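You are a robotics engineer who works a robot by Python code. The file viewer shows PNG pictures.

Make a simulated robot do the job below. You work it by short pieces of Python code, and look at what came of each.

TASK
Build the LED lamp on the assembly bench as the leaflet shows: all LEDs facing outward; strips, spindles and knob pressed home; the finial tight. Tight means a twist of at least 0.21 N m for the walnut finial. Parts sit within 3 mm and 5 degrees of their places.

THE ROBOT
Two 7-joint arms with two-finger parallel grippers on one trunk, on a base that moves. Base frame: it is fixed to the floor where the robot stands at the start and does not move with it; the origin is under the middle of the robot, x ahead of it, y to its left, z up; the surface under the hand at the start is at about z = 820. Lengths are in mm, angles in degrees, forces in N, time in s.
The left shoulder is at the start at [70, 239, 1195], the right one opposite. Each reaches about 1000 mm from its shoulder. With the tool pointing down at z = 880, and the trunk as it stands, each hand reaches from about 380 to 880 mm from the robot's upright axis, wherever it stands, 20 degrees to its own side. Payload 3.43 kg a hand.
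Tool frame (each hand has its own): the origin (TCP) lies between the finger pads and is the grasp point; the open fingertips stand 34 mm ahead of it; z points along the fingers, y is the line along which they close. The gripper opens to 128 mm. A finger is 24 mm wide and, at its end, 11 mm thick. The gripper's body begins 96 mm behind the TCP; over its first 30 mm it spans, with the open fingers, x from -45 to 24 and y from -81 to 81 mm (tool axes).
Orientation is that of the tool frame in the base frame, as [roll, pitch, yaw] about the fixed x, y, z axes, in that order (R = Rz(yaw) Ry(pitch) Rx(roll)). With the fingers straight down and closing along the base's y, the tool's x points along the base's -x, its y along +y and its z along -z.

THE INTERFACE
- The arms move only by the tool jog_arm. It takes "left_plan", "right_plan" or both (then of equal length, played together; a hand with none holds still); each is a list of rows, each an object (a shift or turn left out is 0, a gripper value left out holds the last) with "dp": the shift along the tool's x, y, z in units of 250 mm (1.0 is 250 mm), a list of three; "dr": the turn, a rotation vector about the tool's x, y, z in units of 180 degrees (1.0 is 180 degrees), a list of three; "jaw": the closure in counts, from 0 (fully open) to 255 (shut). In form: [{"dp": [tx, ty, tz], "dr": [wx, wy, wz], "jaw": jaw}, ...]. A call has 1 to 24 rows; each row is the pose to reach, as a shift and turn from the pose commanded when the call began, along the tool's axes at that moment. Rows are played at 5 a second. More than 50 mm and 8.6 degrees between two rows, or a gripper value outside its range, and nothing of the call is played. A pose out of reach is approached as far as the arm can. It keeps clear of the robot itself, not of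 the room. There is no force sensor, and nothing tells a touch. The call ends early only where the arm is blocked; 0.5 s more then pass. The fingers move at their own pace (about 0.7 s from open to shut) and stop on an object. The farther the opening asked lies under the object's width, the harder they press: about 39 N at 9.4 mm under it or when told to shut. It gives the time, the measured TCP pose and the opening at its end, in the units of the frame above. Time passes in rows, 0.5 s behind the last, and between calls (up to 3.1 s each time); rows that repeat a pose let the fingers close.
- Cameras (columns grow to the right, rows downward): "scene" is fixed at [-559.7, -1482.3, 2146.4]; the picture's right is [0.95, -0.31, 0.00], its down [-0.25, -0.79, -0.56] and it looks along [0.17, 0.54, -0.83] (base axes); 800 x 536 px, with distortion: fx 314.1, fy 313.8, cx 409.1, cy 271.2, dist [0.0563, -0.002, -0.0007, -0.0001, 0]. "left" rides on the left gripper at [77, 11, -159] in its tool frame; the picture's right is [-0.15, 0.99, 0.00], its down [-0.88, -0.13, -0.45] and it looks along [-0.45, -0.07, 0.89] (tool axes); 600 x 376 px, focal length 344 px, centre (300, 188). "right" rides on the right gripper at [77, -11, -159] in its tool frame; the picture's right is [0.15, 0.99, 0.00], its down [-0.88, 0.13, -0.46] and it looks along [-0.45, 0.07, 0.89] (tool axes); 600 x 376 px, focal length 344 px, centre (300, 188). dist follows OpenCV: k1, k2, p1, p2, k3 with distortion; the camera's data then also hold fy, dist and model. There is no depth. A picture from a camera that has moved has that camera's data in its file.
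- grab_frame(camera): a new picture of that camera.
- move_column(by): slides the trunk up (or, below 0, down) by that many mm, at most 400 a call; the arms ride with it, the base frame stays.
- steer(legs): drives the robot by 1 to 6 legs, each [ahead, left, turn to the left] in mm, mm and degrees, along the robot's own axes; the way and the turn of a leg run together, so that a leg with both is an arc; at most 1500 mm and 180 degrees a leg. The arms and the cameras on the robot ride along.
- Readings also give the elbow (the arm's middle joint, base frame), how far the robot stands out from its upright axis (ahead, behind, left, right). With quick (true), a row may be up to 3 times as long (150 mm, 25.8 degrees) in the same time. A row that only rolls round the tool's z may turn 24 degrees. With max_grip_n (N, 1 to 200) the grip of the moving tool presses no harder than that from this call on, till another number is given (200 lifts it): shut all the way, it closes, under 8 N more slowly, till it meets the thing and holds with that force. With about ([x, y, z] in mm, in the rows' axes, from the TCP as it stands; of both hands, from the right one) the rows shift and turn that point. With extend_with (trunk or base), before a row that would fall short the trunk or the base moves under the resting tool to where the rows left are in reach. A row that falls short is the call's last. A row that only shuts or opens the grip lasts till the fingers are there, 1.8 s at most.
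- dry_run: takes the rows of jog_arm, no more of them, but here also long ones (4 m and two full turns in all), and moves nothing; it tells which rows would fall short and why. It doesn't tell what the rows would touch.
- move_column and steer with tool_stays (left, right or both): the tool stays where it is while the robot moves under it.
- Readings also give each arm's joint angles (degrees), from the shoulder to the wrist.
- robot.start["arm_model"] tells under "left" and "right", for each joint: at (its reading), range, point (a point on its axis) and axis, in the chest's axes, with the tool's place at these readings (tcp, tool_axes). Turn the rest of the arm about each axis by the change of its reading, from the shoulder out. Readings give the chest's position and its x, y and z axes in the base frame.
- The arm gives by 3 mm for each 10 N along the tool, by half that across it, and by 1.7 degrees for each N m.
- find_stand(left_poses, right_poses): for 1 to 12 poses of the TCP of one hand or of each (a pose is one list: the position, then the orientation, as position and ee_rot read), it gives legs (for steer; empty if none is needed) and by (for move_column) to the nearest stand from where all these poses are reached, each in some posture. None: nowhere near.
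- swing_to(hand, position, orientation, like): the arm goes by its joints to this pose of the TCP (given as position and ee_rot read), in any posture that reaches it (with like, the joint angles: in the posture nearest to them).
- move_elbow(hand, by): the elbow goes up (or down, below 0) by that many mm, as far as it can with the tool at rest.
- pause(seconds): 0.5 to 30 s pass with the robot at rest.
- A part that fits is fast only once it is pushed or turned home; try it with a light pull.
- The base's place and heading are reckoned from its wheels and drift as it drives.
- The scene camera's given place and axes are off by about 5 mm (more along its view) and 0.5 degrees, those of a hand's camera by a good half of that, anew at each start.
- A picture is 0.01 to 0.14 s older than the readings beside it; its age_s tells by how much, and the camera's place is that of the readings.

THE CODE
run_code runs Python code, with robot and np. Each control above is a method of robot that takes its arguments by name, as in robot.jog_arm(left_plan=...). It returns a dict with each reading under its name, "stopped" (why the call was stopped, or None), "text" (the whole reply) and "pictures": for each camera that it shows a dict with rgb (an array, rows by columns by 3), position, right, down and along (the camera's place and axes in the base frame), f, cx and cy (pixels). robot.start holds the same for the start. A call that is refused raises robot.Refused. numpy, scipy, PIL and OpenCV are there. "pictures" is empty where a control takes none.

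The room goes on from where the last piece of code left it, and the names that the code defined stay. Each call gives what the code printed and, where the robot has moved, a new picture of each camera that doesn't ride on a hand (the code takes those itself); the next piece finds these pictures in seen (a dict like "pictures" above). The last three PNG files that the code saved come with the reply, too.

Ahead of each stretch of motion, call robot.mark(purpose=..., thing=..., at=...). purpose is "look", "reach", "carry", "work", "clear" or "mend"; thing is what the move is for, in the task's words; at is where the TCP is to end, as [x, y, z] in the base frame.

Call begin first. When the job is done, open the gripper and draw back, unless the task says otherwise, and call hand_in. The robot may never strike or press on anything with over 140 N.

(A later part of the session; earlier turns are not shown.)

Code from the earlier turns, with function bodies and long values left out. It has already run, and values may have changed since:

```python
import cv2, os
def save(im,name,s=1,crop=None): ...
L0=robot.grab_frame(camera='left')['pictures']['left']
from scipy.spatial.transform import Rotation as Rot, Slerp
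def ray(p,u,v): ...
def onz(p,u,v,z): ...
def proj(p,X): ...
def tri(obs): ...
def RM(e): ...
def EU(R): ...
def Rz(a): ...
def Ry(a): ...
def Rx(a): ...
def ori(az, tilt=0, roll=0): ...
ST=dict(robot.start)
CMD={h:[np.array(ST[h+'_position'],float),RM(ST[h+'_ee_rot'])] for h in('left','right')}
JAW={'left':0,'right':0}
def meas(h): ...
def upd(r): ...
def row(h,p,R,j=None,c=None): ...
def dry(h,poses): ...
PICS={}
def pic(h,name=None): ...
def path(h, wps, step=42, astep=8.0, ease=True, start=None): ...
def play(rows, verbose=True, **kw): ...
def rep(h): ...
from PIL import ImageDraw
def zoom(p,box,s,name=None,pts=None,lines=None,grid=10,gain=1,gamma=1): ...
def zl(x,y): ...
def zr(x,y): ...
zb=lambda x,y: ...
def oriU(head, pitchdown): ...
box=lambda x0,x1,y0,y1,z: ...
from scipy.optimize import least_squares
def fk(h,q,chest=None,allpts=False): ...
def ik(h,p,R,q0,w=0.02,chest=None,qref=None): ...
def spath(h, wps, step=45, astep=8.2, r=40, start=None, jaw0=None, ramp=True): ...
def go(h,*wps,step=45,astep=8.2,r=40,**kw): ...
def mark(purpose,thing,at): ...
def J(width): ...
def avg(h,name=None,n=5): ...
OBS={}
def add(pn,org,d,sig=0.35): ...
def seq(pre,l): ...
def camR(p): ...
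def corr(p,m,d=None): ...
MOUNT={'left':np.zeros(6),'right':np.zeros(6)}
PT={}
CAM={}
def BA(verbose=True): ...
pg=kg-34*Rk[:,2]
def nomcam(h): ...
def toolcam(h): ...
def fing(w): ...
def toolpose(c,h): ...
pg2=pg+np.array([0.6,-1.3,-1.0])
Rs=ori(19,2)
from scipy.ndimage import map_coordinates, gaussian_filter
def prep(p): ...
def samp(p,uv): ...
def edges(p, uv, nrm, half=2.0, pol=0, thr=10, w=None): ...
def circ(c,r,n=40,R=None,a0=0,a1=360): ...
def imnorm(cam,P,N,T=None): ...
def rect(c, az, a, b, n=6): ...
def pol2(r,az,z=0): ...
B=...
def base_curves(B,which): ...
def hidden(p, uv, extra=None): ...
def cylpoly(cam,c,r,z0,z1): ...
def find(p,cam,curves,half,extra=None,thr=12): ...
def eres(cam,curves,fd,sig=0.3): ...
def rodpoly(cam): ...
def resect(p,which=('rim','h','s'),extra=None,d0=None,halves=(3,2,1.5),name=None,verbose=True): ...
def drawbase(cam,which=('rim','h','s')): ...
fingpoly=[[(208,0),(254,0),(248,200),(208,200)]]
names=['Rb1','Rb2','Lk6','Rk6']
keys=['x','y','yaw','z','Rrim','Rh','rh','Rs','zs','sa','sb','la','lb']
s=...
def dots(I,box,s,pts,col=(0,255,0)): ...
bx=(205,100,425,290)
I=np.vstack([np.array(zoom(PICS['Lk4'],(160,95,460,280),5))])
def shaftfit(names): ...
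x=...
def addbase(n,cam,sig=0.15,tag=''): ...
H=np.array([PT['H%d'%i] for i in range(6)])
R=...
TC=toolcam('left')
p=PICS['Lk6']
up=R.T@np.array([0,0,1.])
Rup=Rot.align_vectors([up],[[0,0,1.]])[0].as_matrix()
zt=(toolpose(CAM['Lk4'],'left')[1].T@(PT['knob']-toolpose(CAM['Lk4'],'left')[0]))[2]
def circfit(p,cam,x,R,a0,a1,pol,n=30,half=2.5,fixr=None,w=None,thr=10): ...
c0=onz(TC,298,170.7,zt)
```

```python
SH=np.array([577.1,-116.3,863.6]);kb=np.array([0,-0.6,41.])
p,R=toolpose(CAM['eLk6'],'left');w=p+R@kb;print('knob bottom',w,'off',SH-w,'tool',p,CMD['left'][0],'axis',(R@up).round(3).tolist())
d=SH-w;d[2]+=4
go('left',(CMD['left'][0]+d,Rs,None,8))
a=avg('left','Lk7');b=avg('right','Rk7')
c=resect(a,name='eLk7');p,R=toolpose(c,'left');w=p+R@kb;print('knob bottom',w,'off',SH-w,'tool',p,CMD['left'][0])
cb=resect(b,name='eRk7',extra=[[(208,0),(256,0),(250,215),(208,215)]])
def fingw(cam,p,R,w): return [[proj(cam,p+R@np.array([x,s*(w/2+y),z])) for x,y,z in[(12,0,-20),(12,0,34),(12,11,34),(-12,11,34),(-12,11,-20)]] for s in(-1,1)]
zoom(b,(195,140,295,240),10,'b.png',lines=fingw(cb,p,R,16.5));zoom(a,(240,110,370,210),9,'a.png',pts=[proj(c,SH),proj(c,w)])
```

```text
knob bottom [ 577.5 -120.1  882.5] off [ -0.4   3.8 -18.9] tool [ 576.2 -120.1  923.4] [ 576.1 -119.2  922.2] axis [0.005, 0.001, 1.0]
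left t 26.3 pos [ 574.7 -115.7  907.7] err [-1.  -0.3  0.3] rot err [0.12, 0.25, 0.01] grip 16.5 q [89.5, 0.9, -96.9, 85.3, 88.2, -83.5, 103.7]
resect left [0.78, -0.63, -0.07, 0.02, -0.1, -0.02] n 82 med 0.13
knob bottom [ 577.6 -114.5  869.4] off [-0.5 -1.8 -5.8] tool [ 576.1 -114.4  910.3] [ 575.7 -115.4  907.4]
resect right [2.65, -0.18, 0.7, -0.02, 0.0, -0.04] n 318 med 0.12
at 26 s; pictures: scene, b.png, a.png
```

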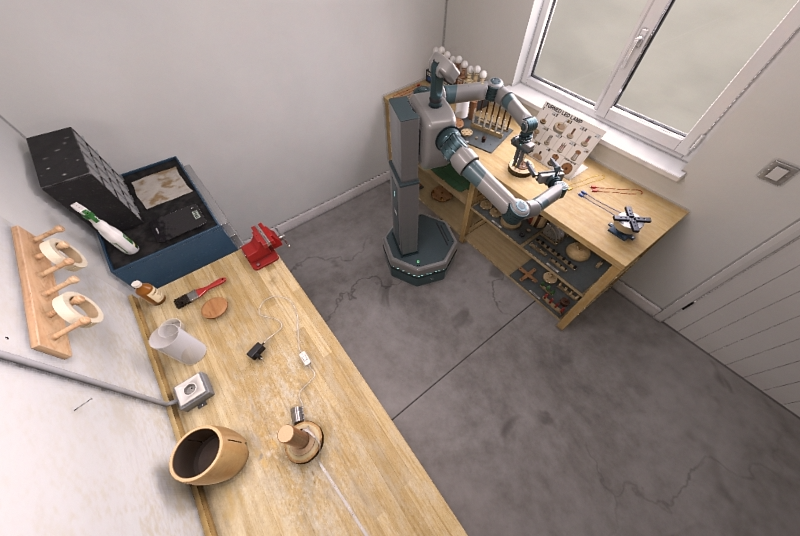

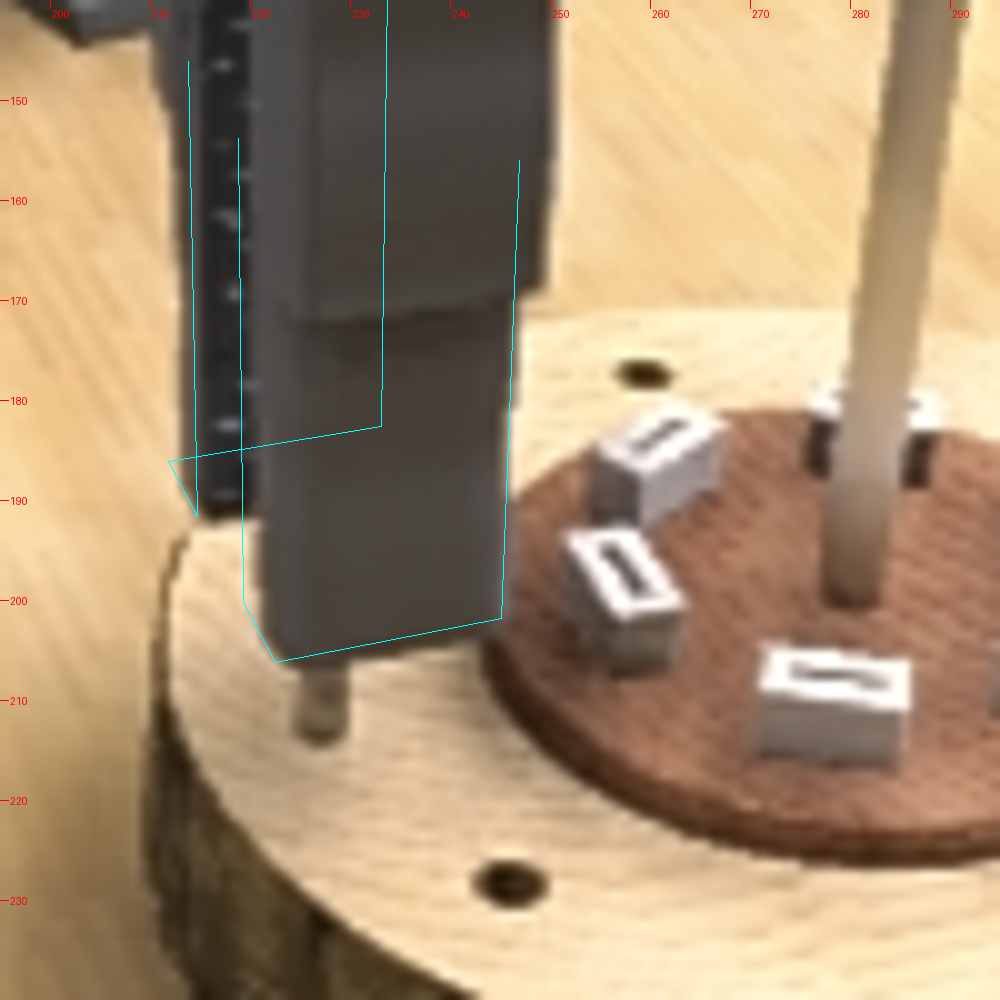

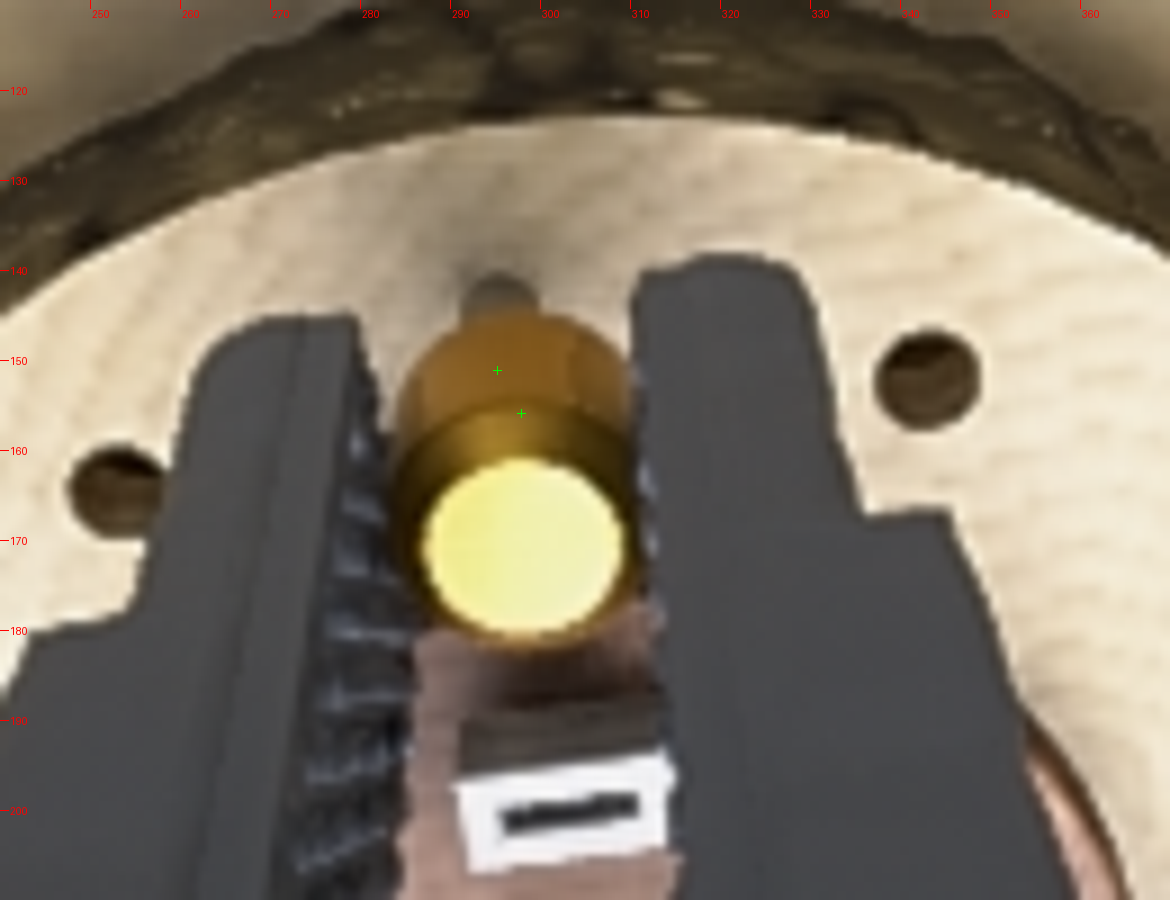

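```python
LOG=[]
def where(h='left',name=None,which=('rim','h','s'),extra=None,verbose=False):
    a=avg(h,name,3);c=resect(a,which,extra,verbose=verbose);p,R=toolpose(c,h)
    e=p-CMD[h][0];LOG.append((ST['time'],CMD[h][0].copy(),p.copy(),meas(h)[0]))
    print(h,'seen',p.round(2).tolist(),'seen-cmd',e.round(2).tolist(),'rot',np.degrees(Rot.from_matrix(R@CMD[h][1].T).as_rotvec()).round(2).tolist(),'read-cmd',(meas(h)[0]-CMD[h][0]).round(1).tolist())
    return a,c,p,R
def nudge(h,d,n=1,R=None,j=None,**kw):
    p0,R0_=CMD[h];R=R0_ if R is None else R;rv=Rot.from_matrix(R0_.T@R).as_rotvec()
    return play({h:[(p0+np.array(d,float)*(k+1)/n,R0_@Rot.from_rotvec(rv*(k+1)/n).as_matrix(),JAW[h] if j is None else j) for k in range(n)]},**kw)
nudge('left',[-0.5,-1.5,-4],2)
a,c,p,R=where(name='Lk8');w=p+R@kb;print('off',SH-w)
print(ST['text'])
```

```text
left t 27.0 pos [ 574.2 -117.3  904.2] err [-1.  -0.4  0.8] rot err [0.09, 0.35, 0.01] grip 16.5 q [89.2, 0.7, -97.1, 85.0, 87.9, -83.3, 103.6]
left seen [575.68, -115.58, 904.86] seen-cmd [0.48, 1.33, 1.49] rot [0.17, 0.15, -0.0] read-cmd [-1.0, -0.4, 0.8]
off [-0.  -0.7 -0.3]
time: 27.0
left_position: [574.2, -117.3, 904.2]
left_ee_rot: [179.8, 1.7, -161.0]
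left_grip_width: 16.5
left_joint angles: [89.2, 0.7, -97.1, 85.0, 87.9, -83.3, 103.6]
left_elbow: [497.7, 211.9, 1186.4]
right_position: [610.1, -275.5, 995.1]
right_ee_rot: [-178.0, -85.3, 78.1]
right_grip_width: 128.1
right_joint angles: [48.2, 62.7, -57.5, 90.3, -20.0, 56.6, -93.6]
right_elbow: [245.5, -606.4, 1063.4]
left joints allow a turn about the tool's z of: [270.0, -70.0]
trunk travel left (down, up): [-675.0, 265.0]
robot x, y, heading: [-0.9, 3.0, 0.0]
stands out: [691.0, 299.0, 299.0, 689.0]
chest position: [5.7, -3.1, 1195.4]
chest axes: [[1.0, 0.0, -0.0042], [0.0, 1.0, 0.0022], [0.0042, -0.0022, 1.0]]
at 27 s; pictures: scene
```

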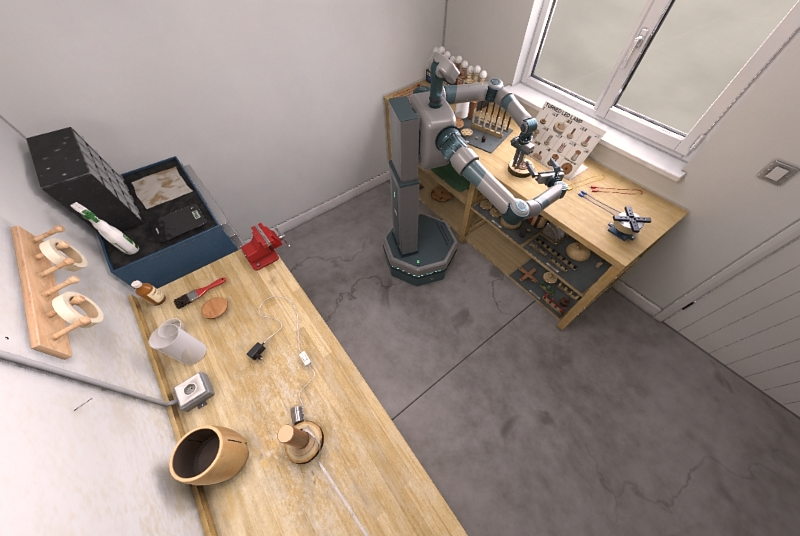

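```python
mark('work','knob',CMD['left'][0]+[0,-0.6,-12])
p0=CMD['left'][0].copy()
play({'left':[(p0+[0,-0.6,-0.5],Rs,255),(p0+[0,-0.6,-3],Rs,255),(p0+[0,-0.6,-6],Rs,255),(p0+[0,-0.6,-9],Rs,255)]})
a,c,p,R=where(name='Lk9');w=p+R@kb;print('knob bottom',w)
print(circfit(a,TC,[-0.9,-0.5,20.3,6.2],Rup,0,360,-1))
b=avg('right','Rk9',3)
zoom(b,(195,150,295,250),10,'b.png');zoom(a,(240,110,370,210),9,'a.png')
```

```text
left t 28.1 pos [ 574.5 -116.4  894.3] err [-0.7  1.1 -0.1] rot err [0.16, 0.16, 0.01] grip 16.5 q [88.4, 0.5, -97.5, 84.8, 87.1, -82.8, 103.7]
left seen [575.05, -116.58, 895.79] seen-cmd [-0.16, 0.92, 1.42] rot [0.18, 0.04, -0.04] read-cmd [-0.7, 1.1, -0.1]
knob bottom [ 576.6 -116.6  854.8]
(array([-1. , -0.5, 20.3,  6.2]), np.float64(0.06), 30)
at 28 s; pictures: scene, b.png, a.png
```

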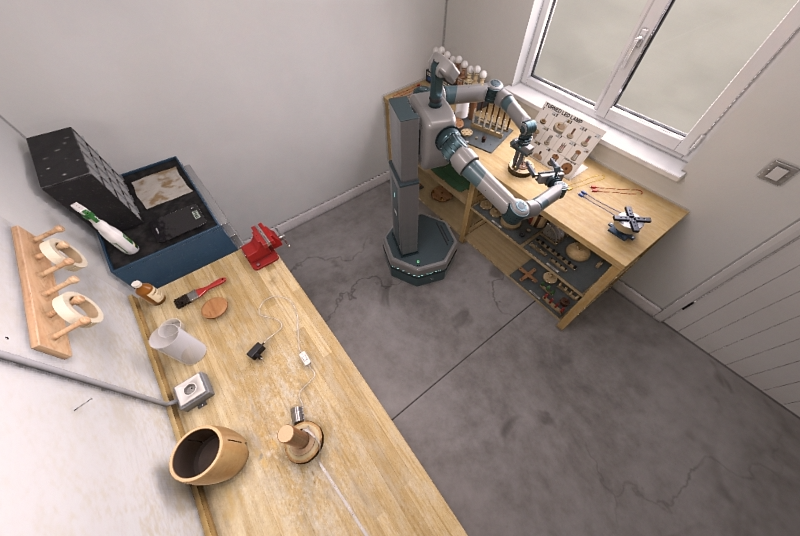

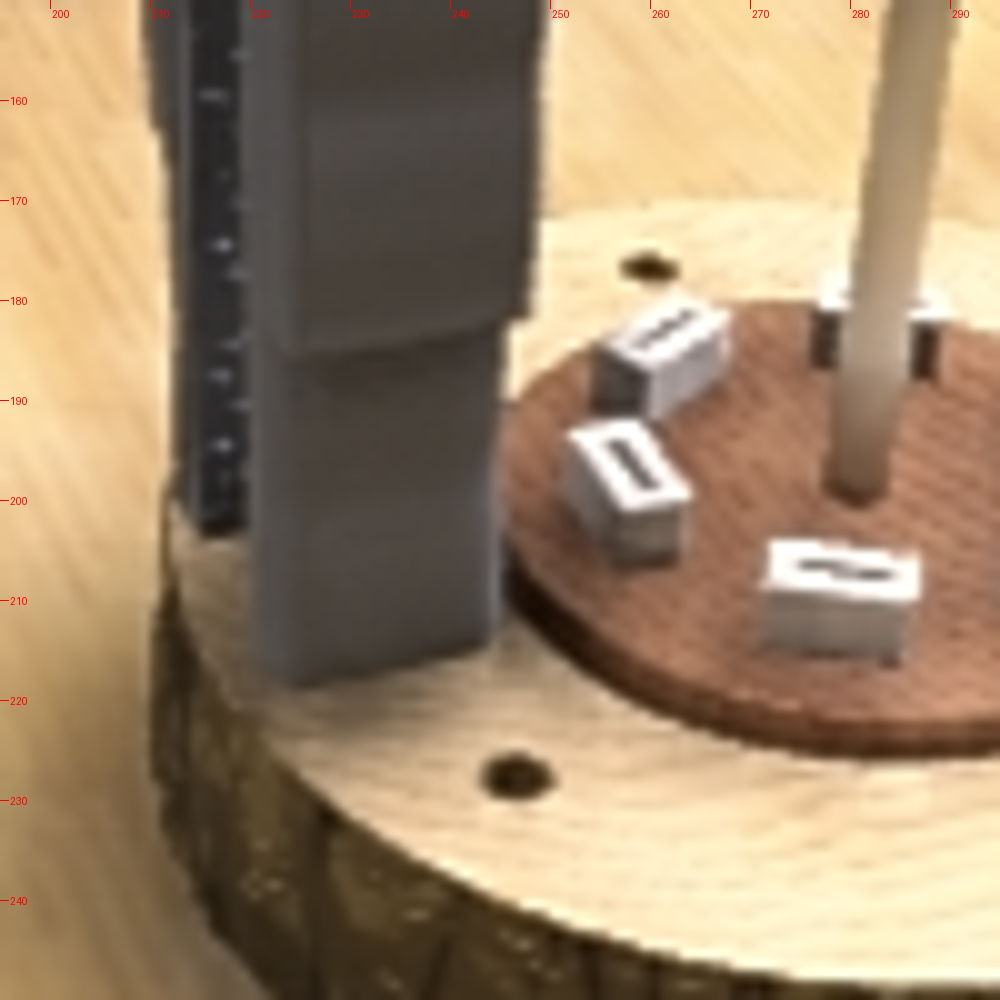

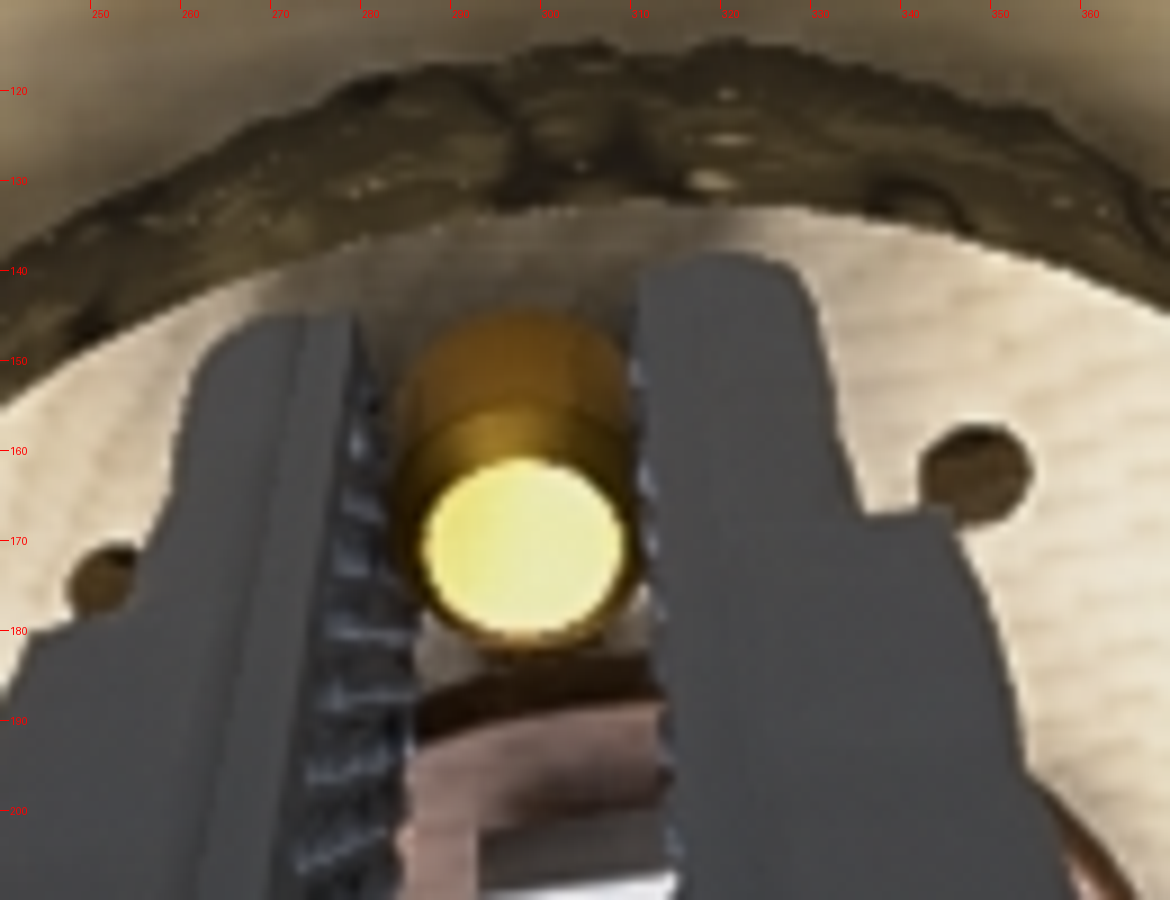

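```python
nudge('left',[0.3,0,-8],3)
a,c,p,R=where(name='Lk10');w=p+R@kb;print('knob bottom',w)
print(circfit(a,TC,[-0.9,-0.5,20.3,6.2],Rup,0,360,-1))
zoom(a,(240,110,370,210),9,'a.png')
```

```text
left t 28.8 pos [ 573.8 -116.8  892.6] err [-1.7  0.7  6.2] rot err [0.0, 0.0, -0.0] grip 16.5 q [88.0, 0.5, -97.7, 84.6, 86.6, -82.5, 103.6]
left seen [574.88, -116.3, 891.96] seen-cmd [-0.63, 1.2, 5.59] rot [-0.02, -0.07, -0.09] read-cmd [-1.7, 0.7, 6.2]
knob bottom [ 576.5 -116.4  851. ]
(array([-1. , -0.5, 20.3,  6.2]), np.float64(0.05), 30)
at 29 s; pictures: scene, a.png
```

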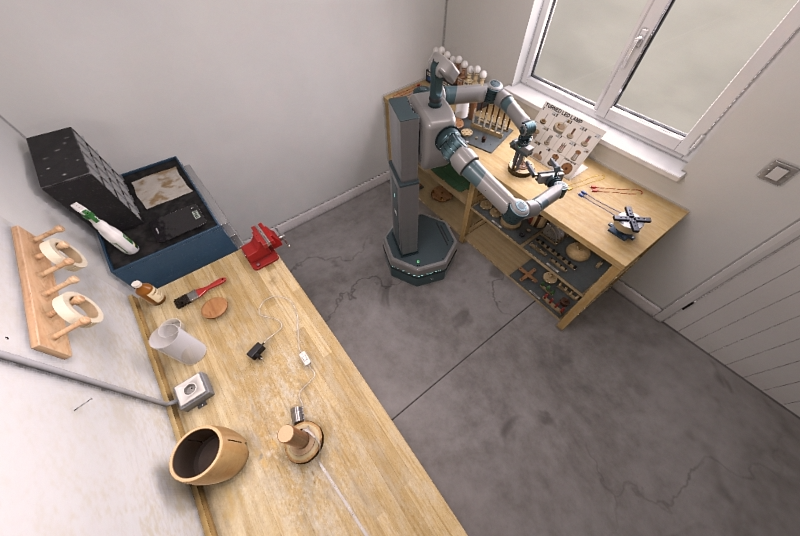

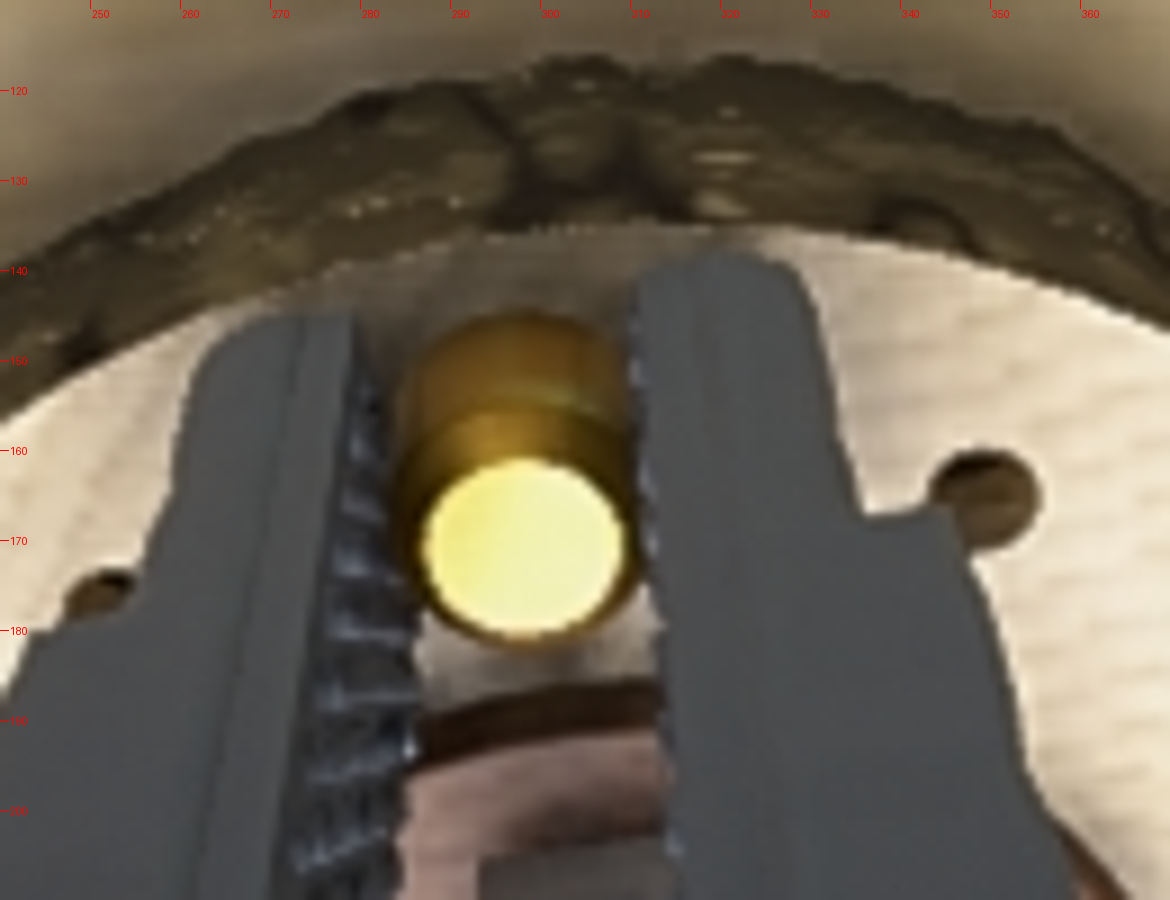

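```python
nudge('left',[0,0,-5],2)
a,c,p,R=where(name='Lk11');w=p+R@kb;print('knob bottom',w)
print(circfit(a,TC,[-0.9,-0.5,20.3,6.2],Rup,0,360,-1))
zoom(a,(240,110,370,210),9,'a.png')
```

```text
left t 29.4 pos [ 573.8 -116.8  892.6] err [-1.7  0.7 11.2] rot err [0.0, 0.0, -0.0] grip 16.7 q [87.9, 0.4, -97.6, 84.4, 86.6, -82.5, 103.5]
left seen [574.82, -116.3, 891.92] seen-cmd [-0.69, 1.2, 10.55] rot [-0.02, -0.1, -0.07] read-cmd [-1.7, 0.7, 11.2]
knob bottom [ 576.4 -116.4  851. ]
(array([-1. , -0.5, 20.3,  6.2]), np.float64(0.06), 30)
at 29 s; pictures: scene, a.png
```

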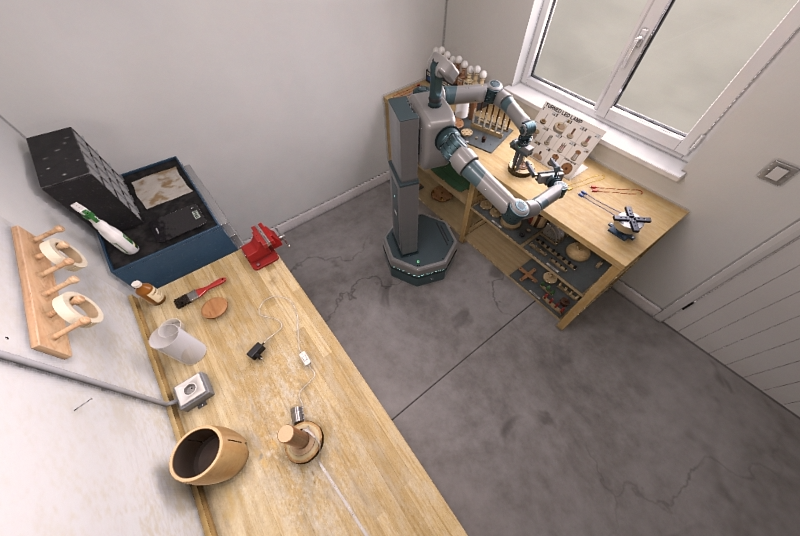

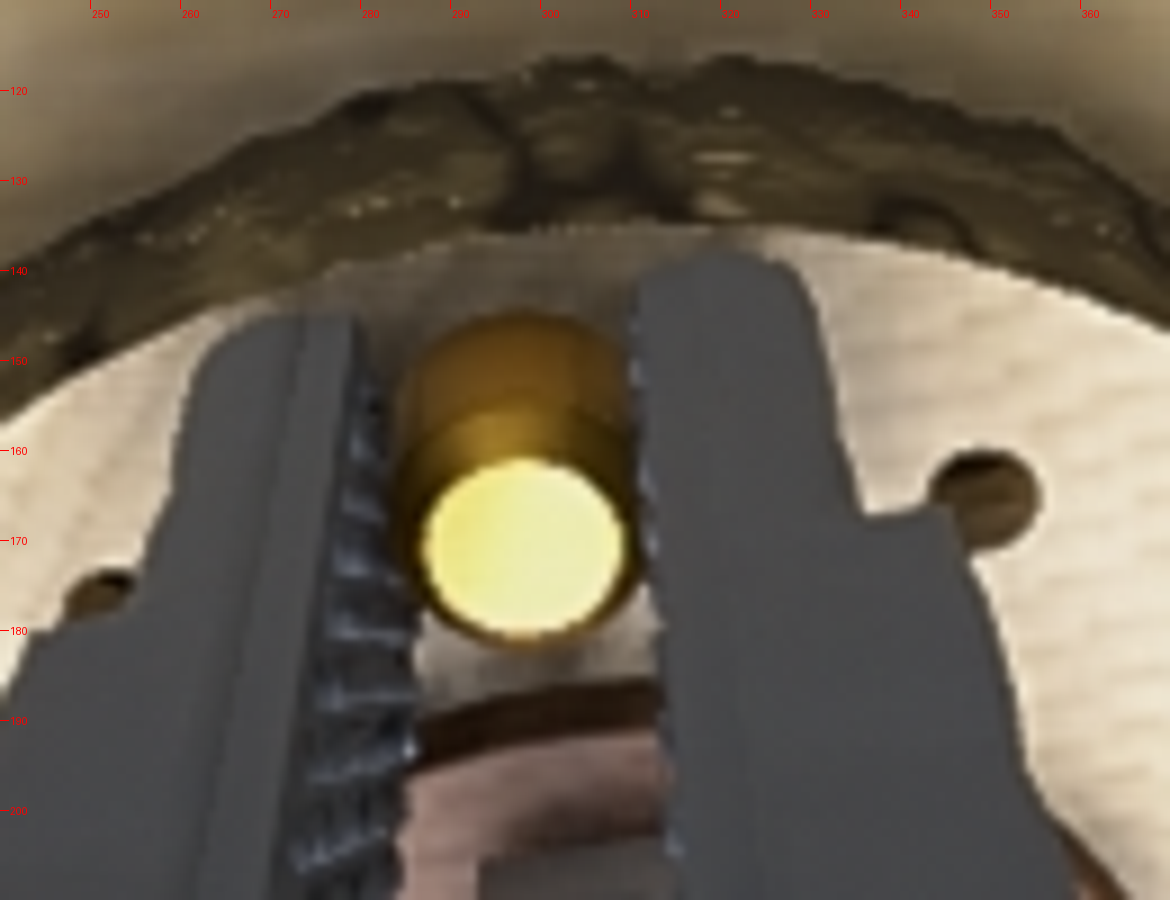

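```python
def multicirc(views,x0,pol,half=2.5,arc=None,n=40,w=None,thr=8,fixz=None):
    # horizontal circle (x,y,z,r) from several (pic,cam) views
    x=np.array(x0,float)
    for it in range(4):
        D=[]
        for k,(p,cam) in enumerate(views):
            v=cam['position']-x[:3];az=np.degrees(np.arctan2(v[1],v[0]))
            a0,a1=(0,360) if arc is None else (az+arc[0],az+arc[1])
            cv=lambda x,a0=a0,a1=a1:[('c',*circ(x[:3],x[3],n,None,a0,a1),pol)]
            _,P,N,_=cv(x)[0];uv,nr=imnorm(cam,P,N);off,ok,g=edges(p,uv,nr,half if it<2 else 1.5,pol,thr,w);ok&=~hidden(p,uv)
            D.append((cam,cv,[(np.where(ok)[0],(uv+off[:,None]*nr)[ok],nr[ok])]))
        s=least_squares(lambda x:np.concatenate([eres(c,cv(x),fd) for c,cv,fd in D]+[[(x[2]-(fixz or x0[2]))*(100 if fixz else .02)]]),x,loss='cauchy');x=s.x
    return x.round(2),round(np.median(np.abs(s.fun))*.3,2),len(s.fun)
V=lambda *ns:[(PICS[n],CAM[n]) for n in ns]
X,e=tri([(CAM['L0'],357,196.7),(CAM['Lk1'],548.5,113.7)]);print(X,e)
print('core top',multicirc(V('L0','Lk1'),[*X,21.5],0));print('core bore',multicirc(V('L0','Lk1'),[*X,4.2],1,n=20))
def linefit(views,x0,z0,z1,pol=0,half=2.5,n=40,thr=8,tilt=True,masks=None):
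    # upright cylinder: x,y at z0, x,y at z1, r
    x=np.array([x0[0],x0[1],x0[0],x0[1],x0[2]],float) if len(x0)==3 else np.array(x0,float);t=np.linspace(0,1,n)[:,None]
    for it in range(4):
        D=[]
        for k,(p,cam) in enumerate(views):
            def cv(x,cam=cam):
                A=np.array([x[0],x[1],z0]);Bq=np.array([x[2],x[3],z1]);ax=(Bq-A)/np.linalg.norm(Bq-A)
                v=cam['position']-A;v=v-ax*(v@ax);dd=np.linalg.norm(v);v/=dd;s=np.cross(ax,v);ca=x[4]/dd;o=[]
                for sg in(-1,1):
                    N=ca*v+sg*np.sqrt(1-ca*ca)*s;o.append(('e',A+t*(Bq-A)+x[4]*N,np.tile(N,(n,1)),np.tile(ax,(n,1))))
                return o
            fd=[]
            for _,P,N,T in cv(x):
                uv,nr=imnorm(cam,P,N,T);off,ok,g=edges(p,uv,nr,half if it<2 else 1.3,pol,thr);ok&=~hidden(p,uv,masks[k] if masks else None);fd.append((np.where(ok)[0],(uv+off[:,None]*nr)[ok],nr[ok]))
            D.append((cam,cv,fd))
        xp=x.copy()
        s=least_squares(lambda x:np.concatenate([eres(c,cv(x),fd) for c,cv,fd in D]+[(x[2:4]-x[:2])*(0.05 if tilt else 100),(x-xp)*0.02]),x,loss='cauchy');x=s.x
    return x.round(2),round(np.median(np.abs(s.fun))*.3,2),len(s.fun)
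print('rod',linefit(V('eRb1','eRb2') if 0 else [(PICS[n],CAM['e'+n]) for n in('Rb1','Rb2','Rk6')],[B['x'],B['y'],3.8],880,1015,tilt=False))
print('rod',linefit([(PICS[n],CAM['e'+n]) for n in('Rb1','Rb2','Rk6')],[B['x'],B['y'],3.8],880,1015))
print('hub',multicirc([(PICS[n],CAM['e'+n]) for n in('Rb1','Rb2','Lk6')],[B['x'],B['y'],858,43.5],1,arc=(100,260)))
c=CAM['eRb2'];zs=[1020,1030,1040,1045,1050]
zoom(PICS['Rb2'],(285,8,325,58),20,'a.png',pts=[proj(c,[B['x'],B['y'],z]) for z in zs])
zoom(L0,(320,75,480,225),7,'b.png')
```

```text
[571.5 526.9 957.5] [0.4229082506924998, 0.42290825069274934]
core top (array([571.6, 526.6, 958. ,  22.4]), np.float64(0.34), 70)
core bore (array([571.8, 527.2, 957.7,   4.2]), np.float64(0.09), 41)
rod (array([636.6, -97.2, 636.6, -97.2,   3.9]), np.float64(0.14), 237)
rod (array([636.8, -96.7, 636.6, -97. ,   3.9]), np.float64(0.15), 236)
hub (array([636.9, -95.6, 856.8,  43.4]), np.float64(0.15), 78)
at 29 s; pictures: a.png, b.png
```

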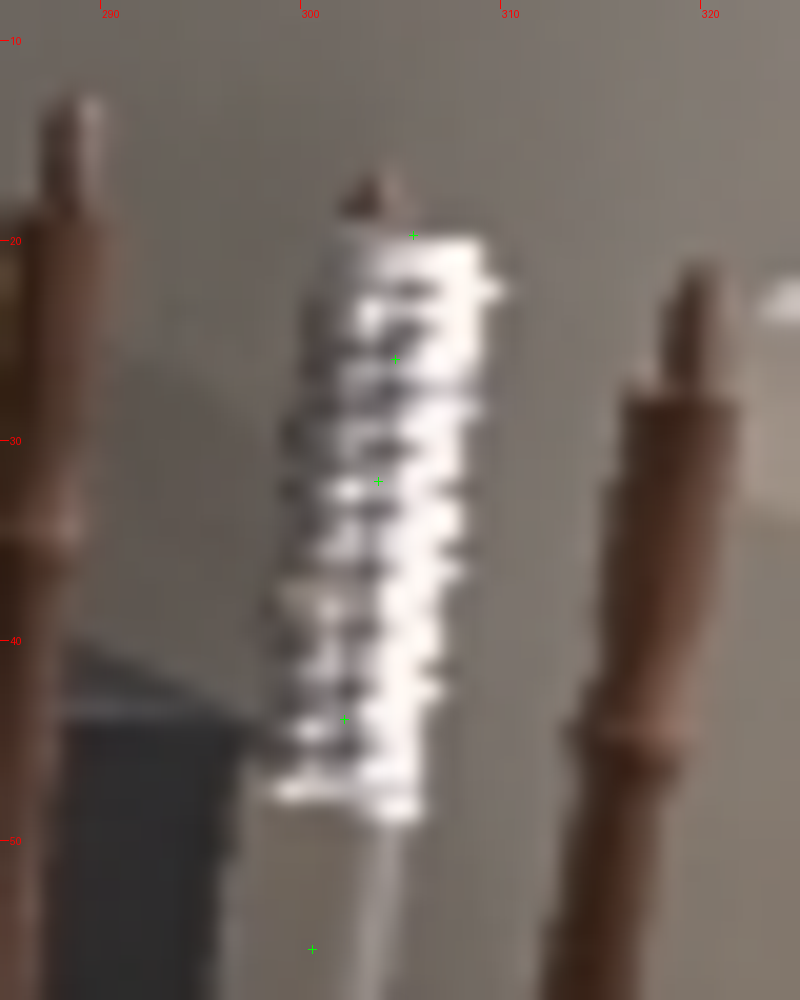

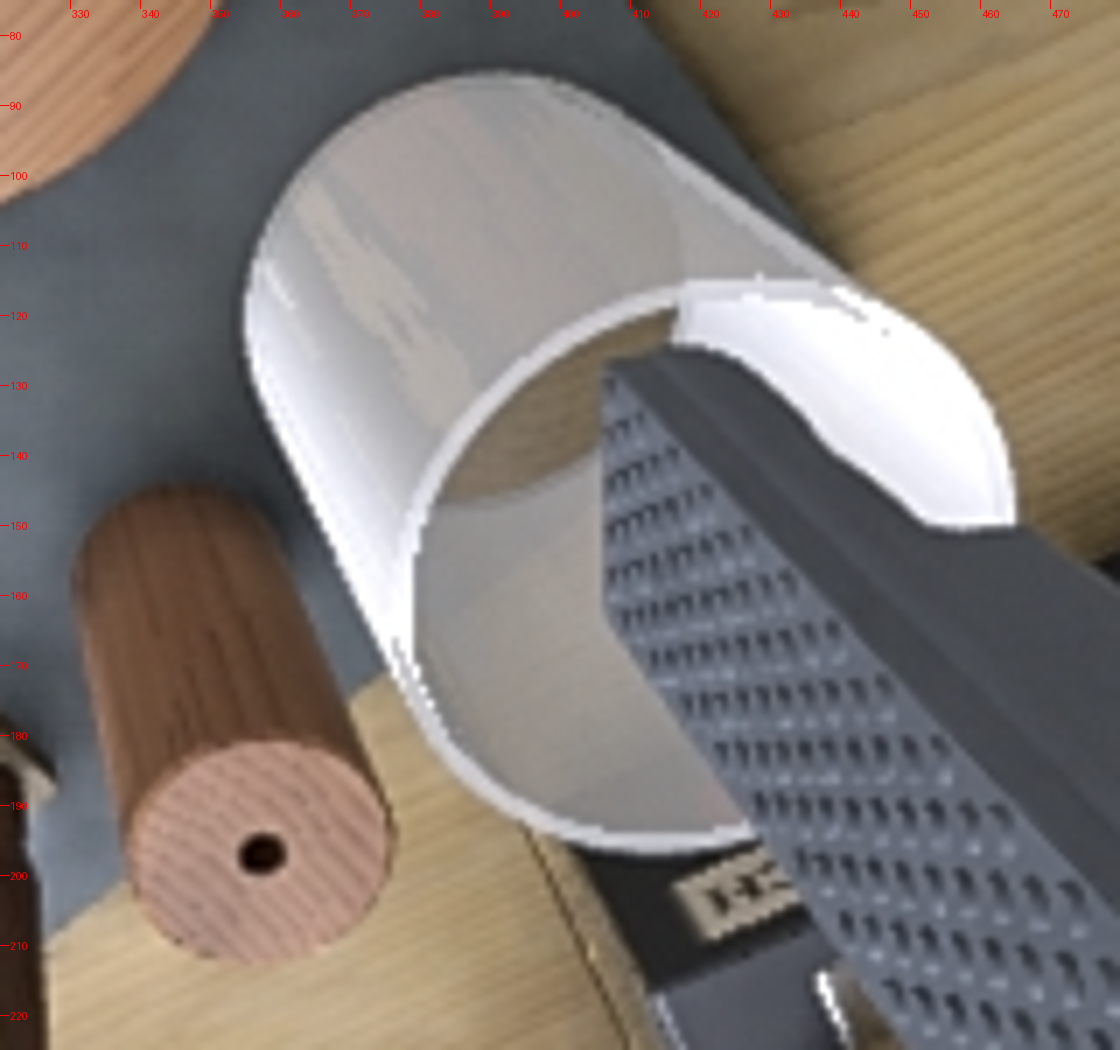

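```python
p0=CMD['left'][0].copy()
mark('clear','knob',p0+[0,0,120])
pr=p0+[0,0,9.5]
play({'left':[(pr,Rs,255),(pr,Rs,J(27))]},verbose=False)
CORE=np.array([571.7,527.0,958.]);Rc=ori(-35)
mark('reach','core',CORE+[0,0,4])
go('left',(pr+[-1,0,40],Rs,None,30),(pr+[-4,0,160],Rs),((566,380,1075),ori(-15),J(50)),(CORE+[0,0,115],Rc,J(62)),(CORE+[0,0,60],Rc,J(62),30),r=45)
a=avg('left','Lc1',3);b=avg('right','Rc1',3)
save(a,'a.png',2);zoom(b,(195,150,355,280),8,'b.png')
```

```text
left t 35.6 pos [ 571.   528.3 1018.7] err [-0.7  1.3  0.7] rot err [-0.02, 0.14, -0.2] grip 62.3 q [93.1, 69.7, -84.7, 92.8, 91.4, -98.0, -11.9]
at 36 s; pictures: scene, a.png, b.png
```

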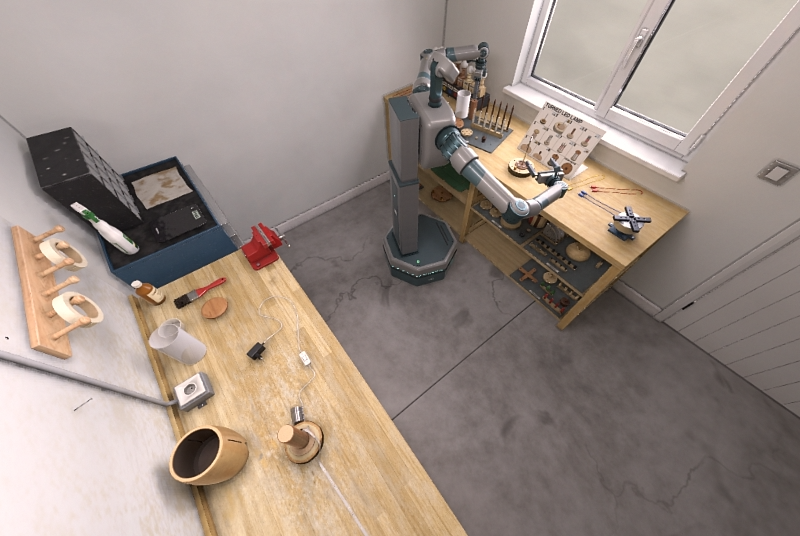

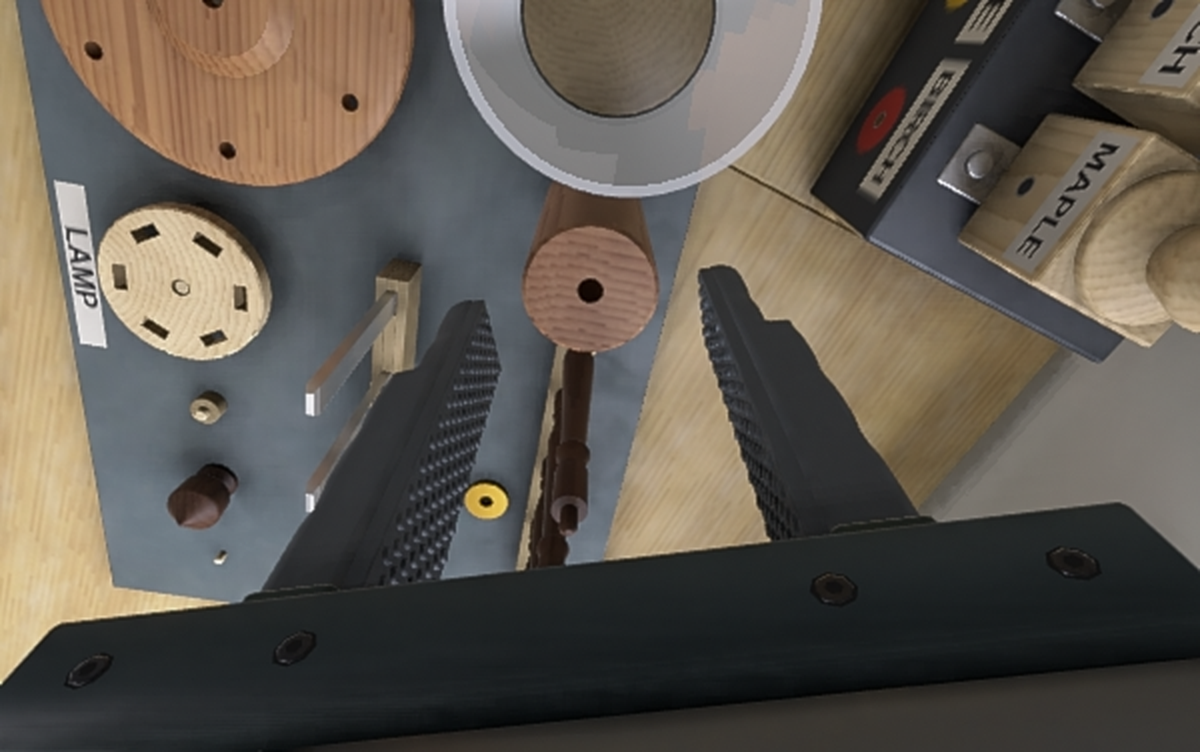

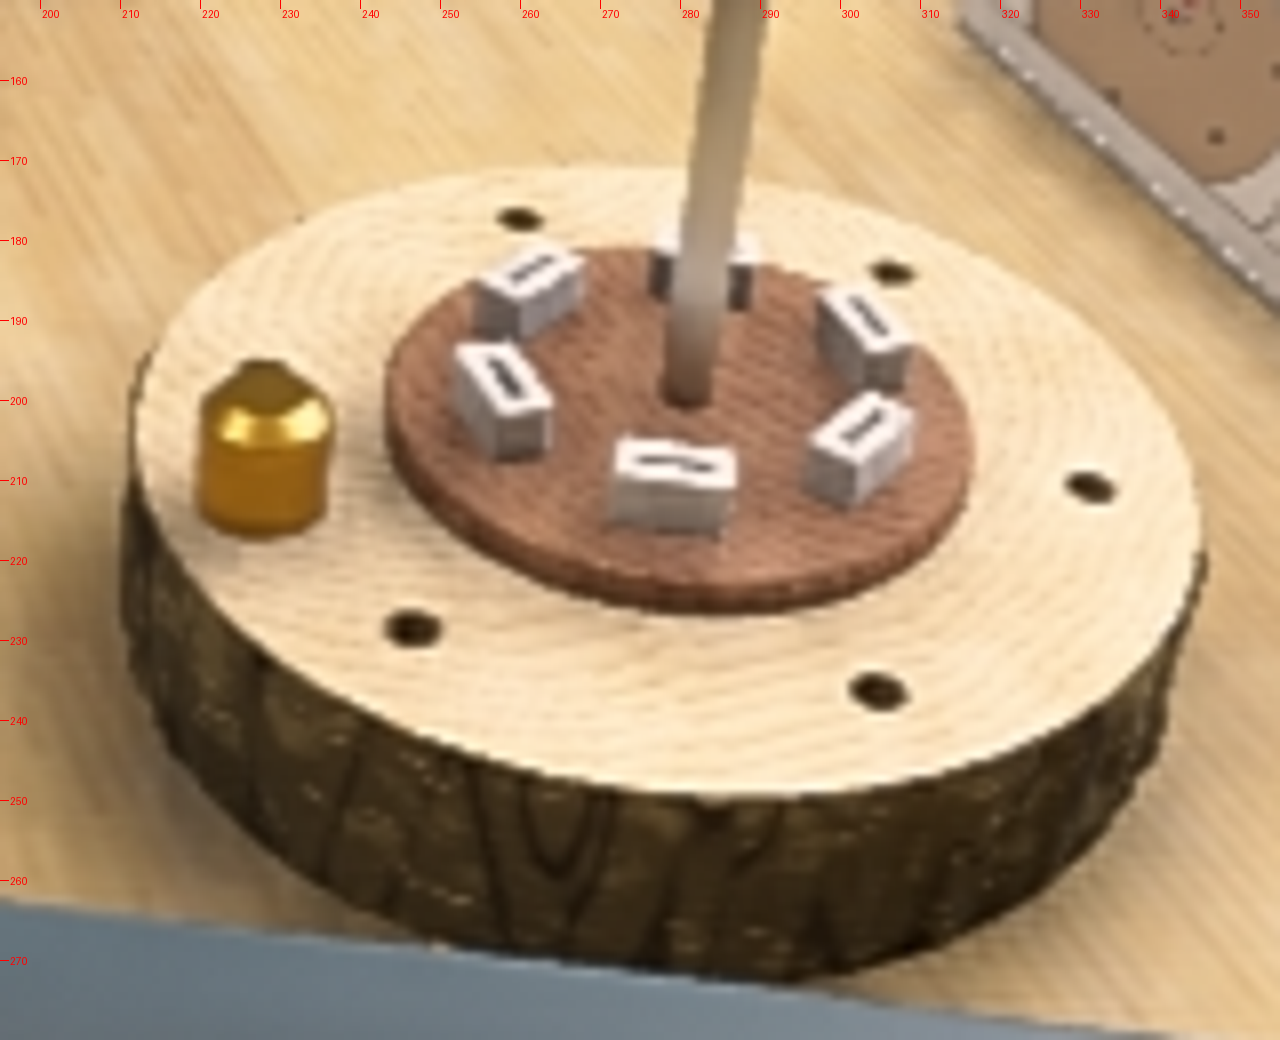

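```python
knobpoly=lambda cam:[cylpoly(cam,SH,10,852,873)]
cb=resect(PICS['Rc1'],name='eRc1',extra=knobpoly)
v=cb['position']-SH;az=np.degrees(np.arctan2(v[1],v[0]))
def zfit(p,cam,c,r,z0,arc,pol,w=None):
    v=cam['position']-np.array([c[0],c[1],0]);az=np.degrees(np.arctan2(v[1],v[0]));z=z0
    for it in range(4):
        P,N=circ([c[0],c[1],z],r,15,None,az+arc[0],az+arc[1]);uv,nr=imnorm(cam,P,N);off,ok,g=edges(p,uv,nr,2.5,pol,8,w)
        sens=((proj(cam,P+[0,0,1])-uv)*nr).sum(1);z+=np.median((off/sens)[ok])
    return round(z,2)
print('knob bottom z',zfit(PICS['Rc1'],cb,SH,8.4,853,(-50,50),1),'base',B['z'])
add('Lc1',(0,0,2),{'wash':(486.5,500.5),'capc':(180.5,287.5),'peg2':(200.5,409.5),'st6':(310,402),'st5':(310,502),'fin':(181,524),'mat1':(113,586),'sh6':(569,510),'core':(590,290.5)},0.5)
add('L0',(320,75,7),{'core':(262,854)});add('Lk1',(0,0,2),{'core':(1097,227.5)},0.5)
BA()
print(multicirc(V('L0','Lk1','Lc1'),[*PT['core'],4.2],1,n=20),multicirc(V('L0','Lk1','Lc1'),[*PT['core'],22],0))
p,R=toolpose(CAM['Lc1'],'left');print(p,CMD['left'][0],PT['core']-p)
zoom(PICS['Lc1'],(0,0,220,300),5,'a.png')
```

```text
resect right [1.93, -0.66, -0.11, -0.09, 0.0, -0.02] n 348 med 0.11
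knob bottom z 852.81 base 852.1763939683638
L0 [0.62, -0.08, 0.1, -0.05, -0.1, 0.0] rms 0.2 []
Lc1 [-0.24, -0.1, -0.28, 0.02, 0.01, -0.01] rms 0.58 [('fin', [-0.6, -0.8]), ('peg2', [-0.1, 2.0])]
Lk1 [-0.08, 0.27, -0.01, 0.04, -0.06, -0.01] rms 0.22 []
Lk2 [0.15, -0.68, 0.37, -0.01, 0.13, 0.04] rms 0.2 []
Lk3 [-0.58, 0.5, -0.2, 0.03, -0.05, -0.02] rms 0.11 []
Lk4 [-0.15, 0.34, 0.67, 0.0, 0.02, 0.04] rms 0.06 []
Lk5 [0.11, 0.01, -0.49, -0.03, 0.07, -0.02] rms 0.09 []
Lk6 [-0.31, -0.4, -0.27, -0.01, 0.02, -0.05] rms 0.01 []
R0 [0.37, 0.04, -0.2, 0.04, -0.04, -0.06] rms 0.31 [('st3', [1.0, -0.4])]
Rb1 [-0.48, 0.16, 0.53, 0.06, 0.04, 0.05] rms 0.02 []
Rb2 [-0.27, -0.59, -0.4, -0.09, -0.01, 0.03] rms 0.25 []
Rk6 [0.98, 0.48, 0.24, 0.03, -0.03, -0.04] rms 0.03 []
{'left': [0.58, -1.29, 0.33, 0.08, 0.02, 0.16], 'right': [0.93, 0.82, -0.17, -0.16, -0.08, -0.11]} [0.77, 0.83, 1.14, 0.1, 0.1, 0.1, 1.12, 1.07, 1.36, 0.11, 0.1, 0.11]
(array([572.1, 526.6, 958.6,   4.3]), np.float64(0.12), 61) (array([572. , 526.2, 958.9,  22.3]), np.float64(0.41), 108)
[ 573.2  529.3 1020.5] [ 571.7  527.  1018. ] [ -1.3  -2.6 -62.2]
at 36 s; pictures: a.png
```

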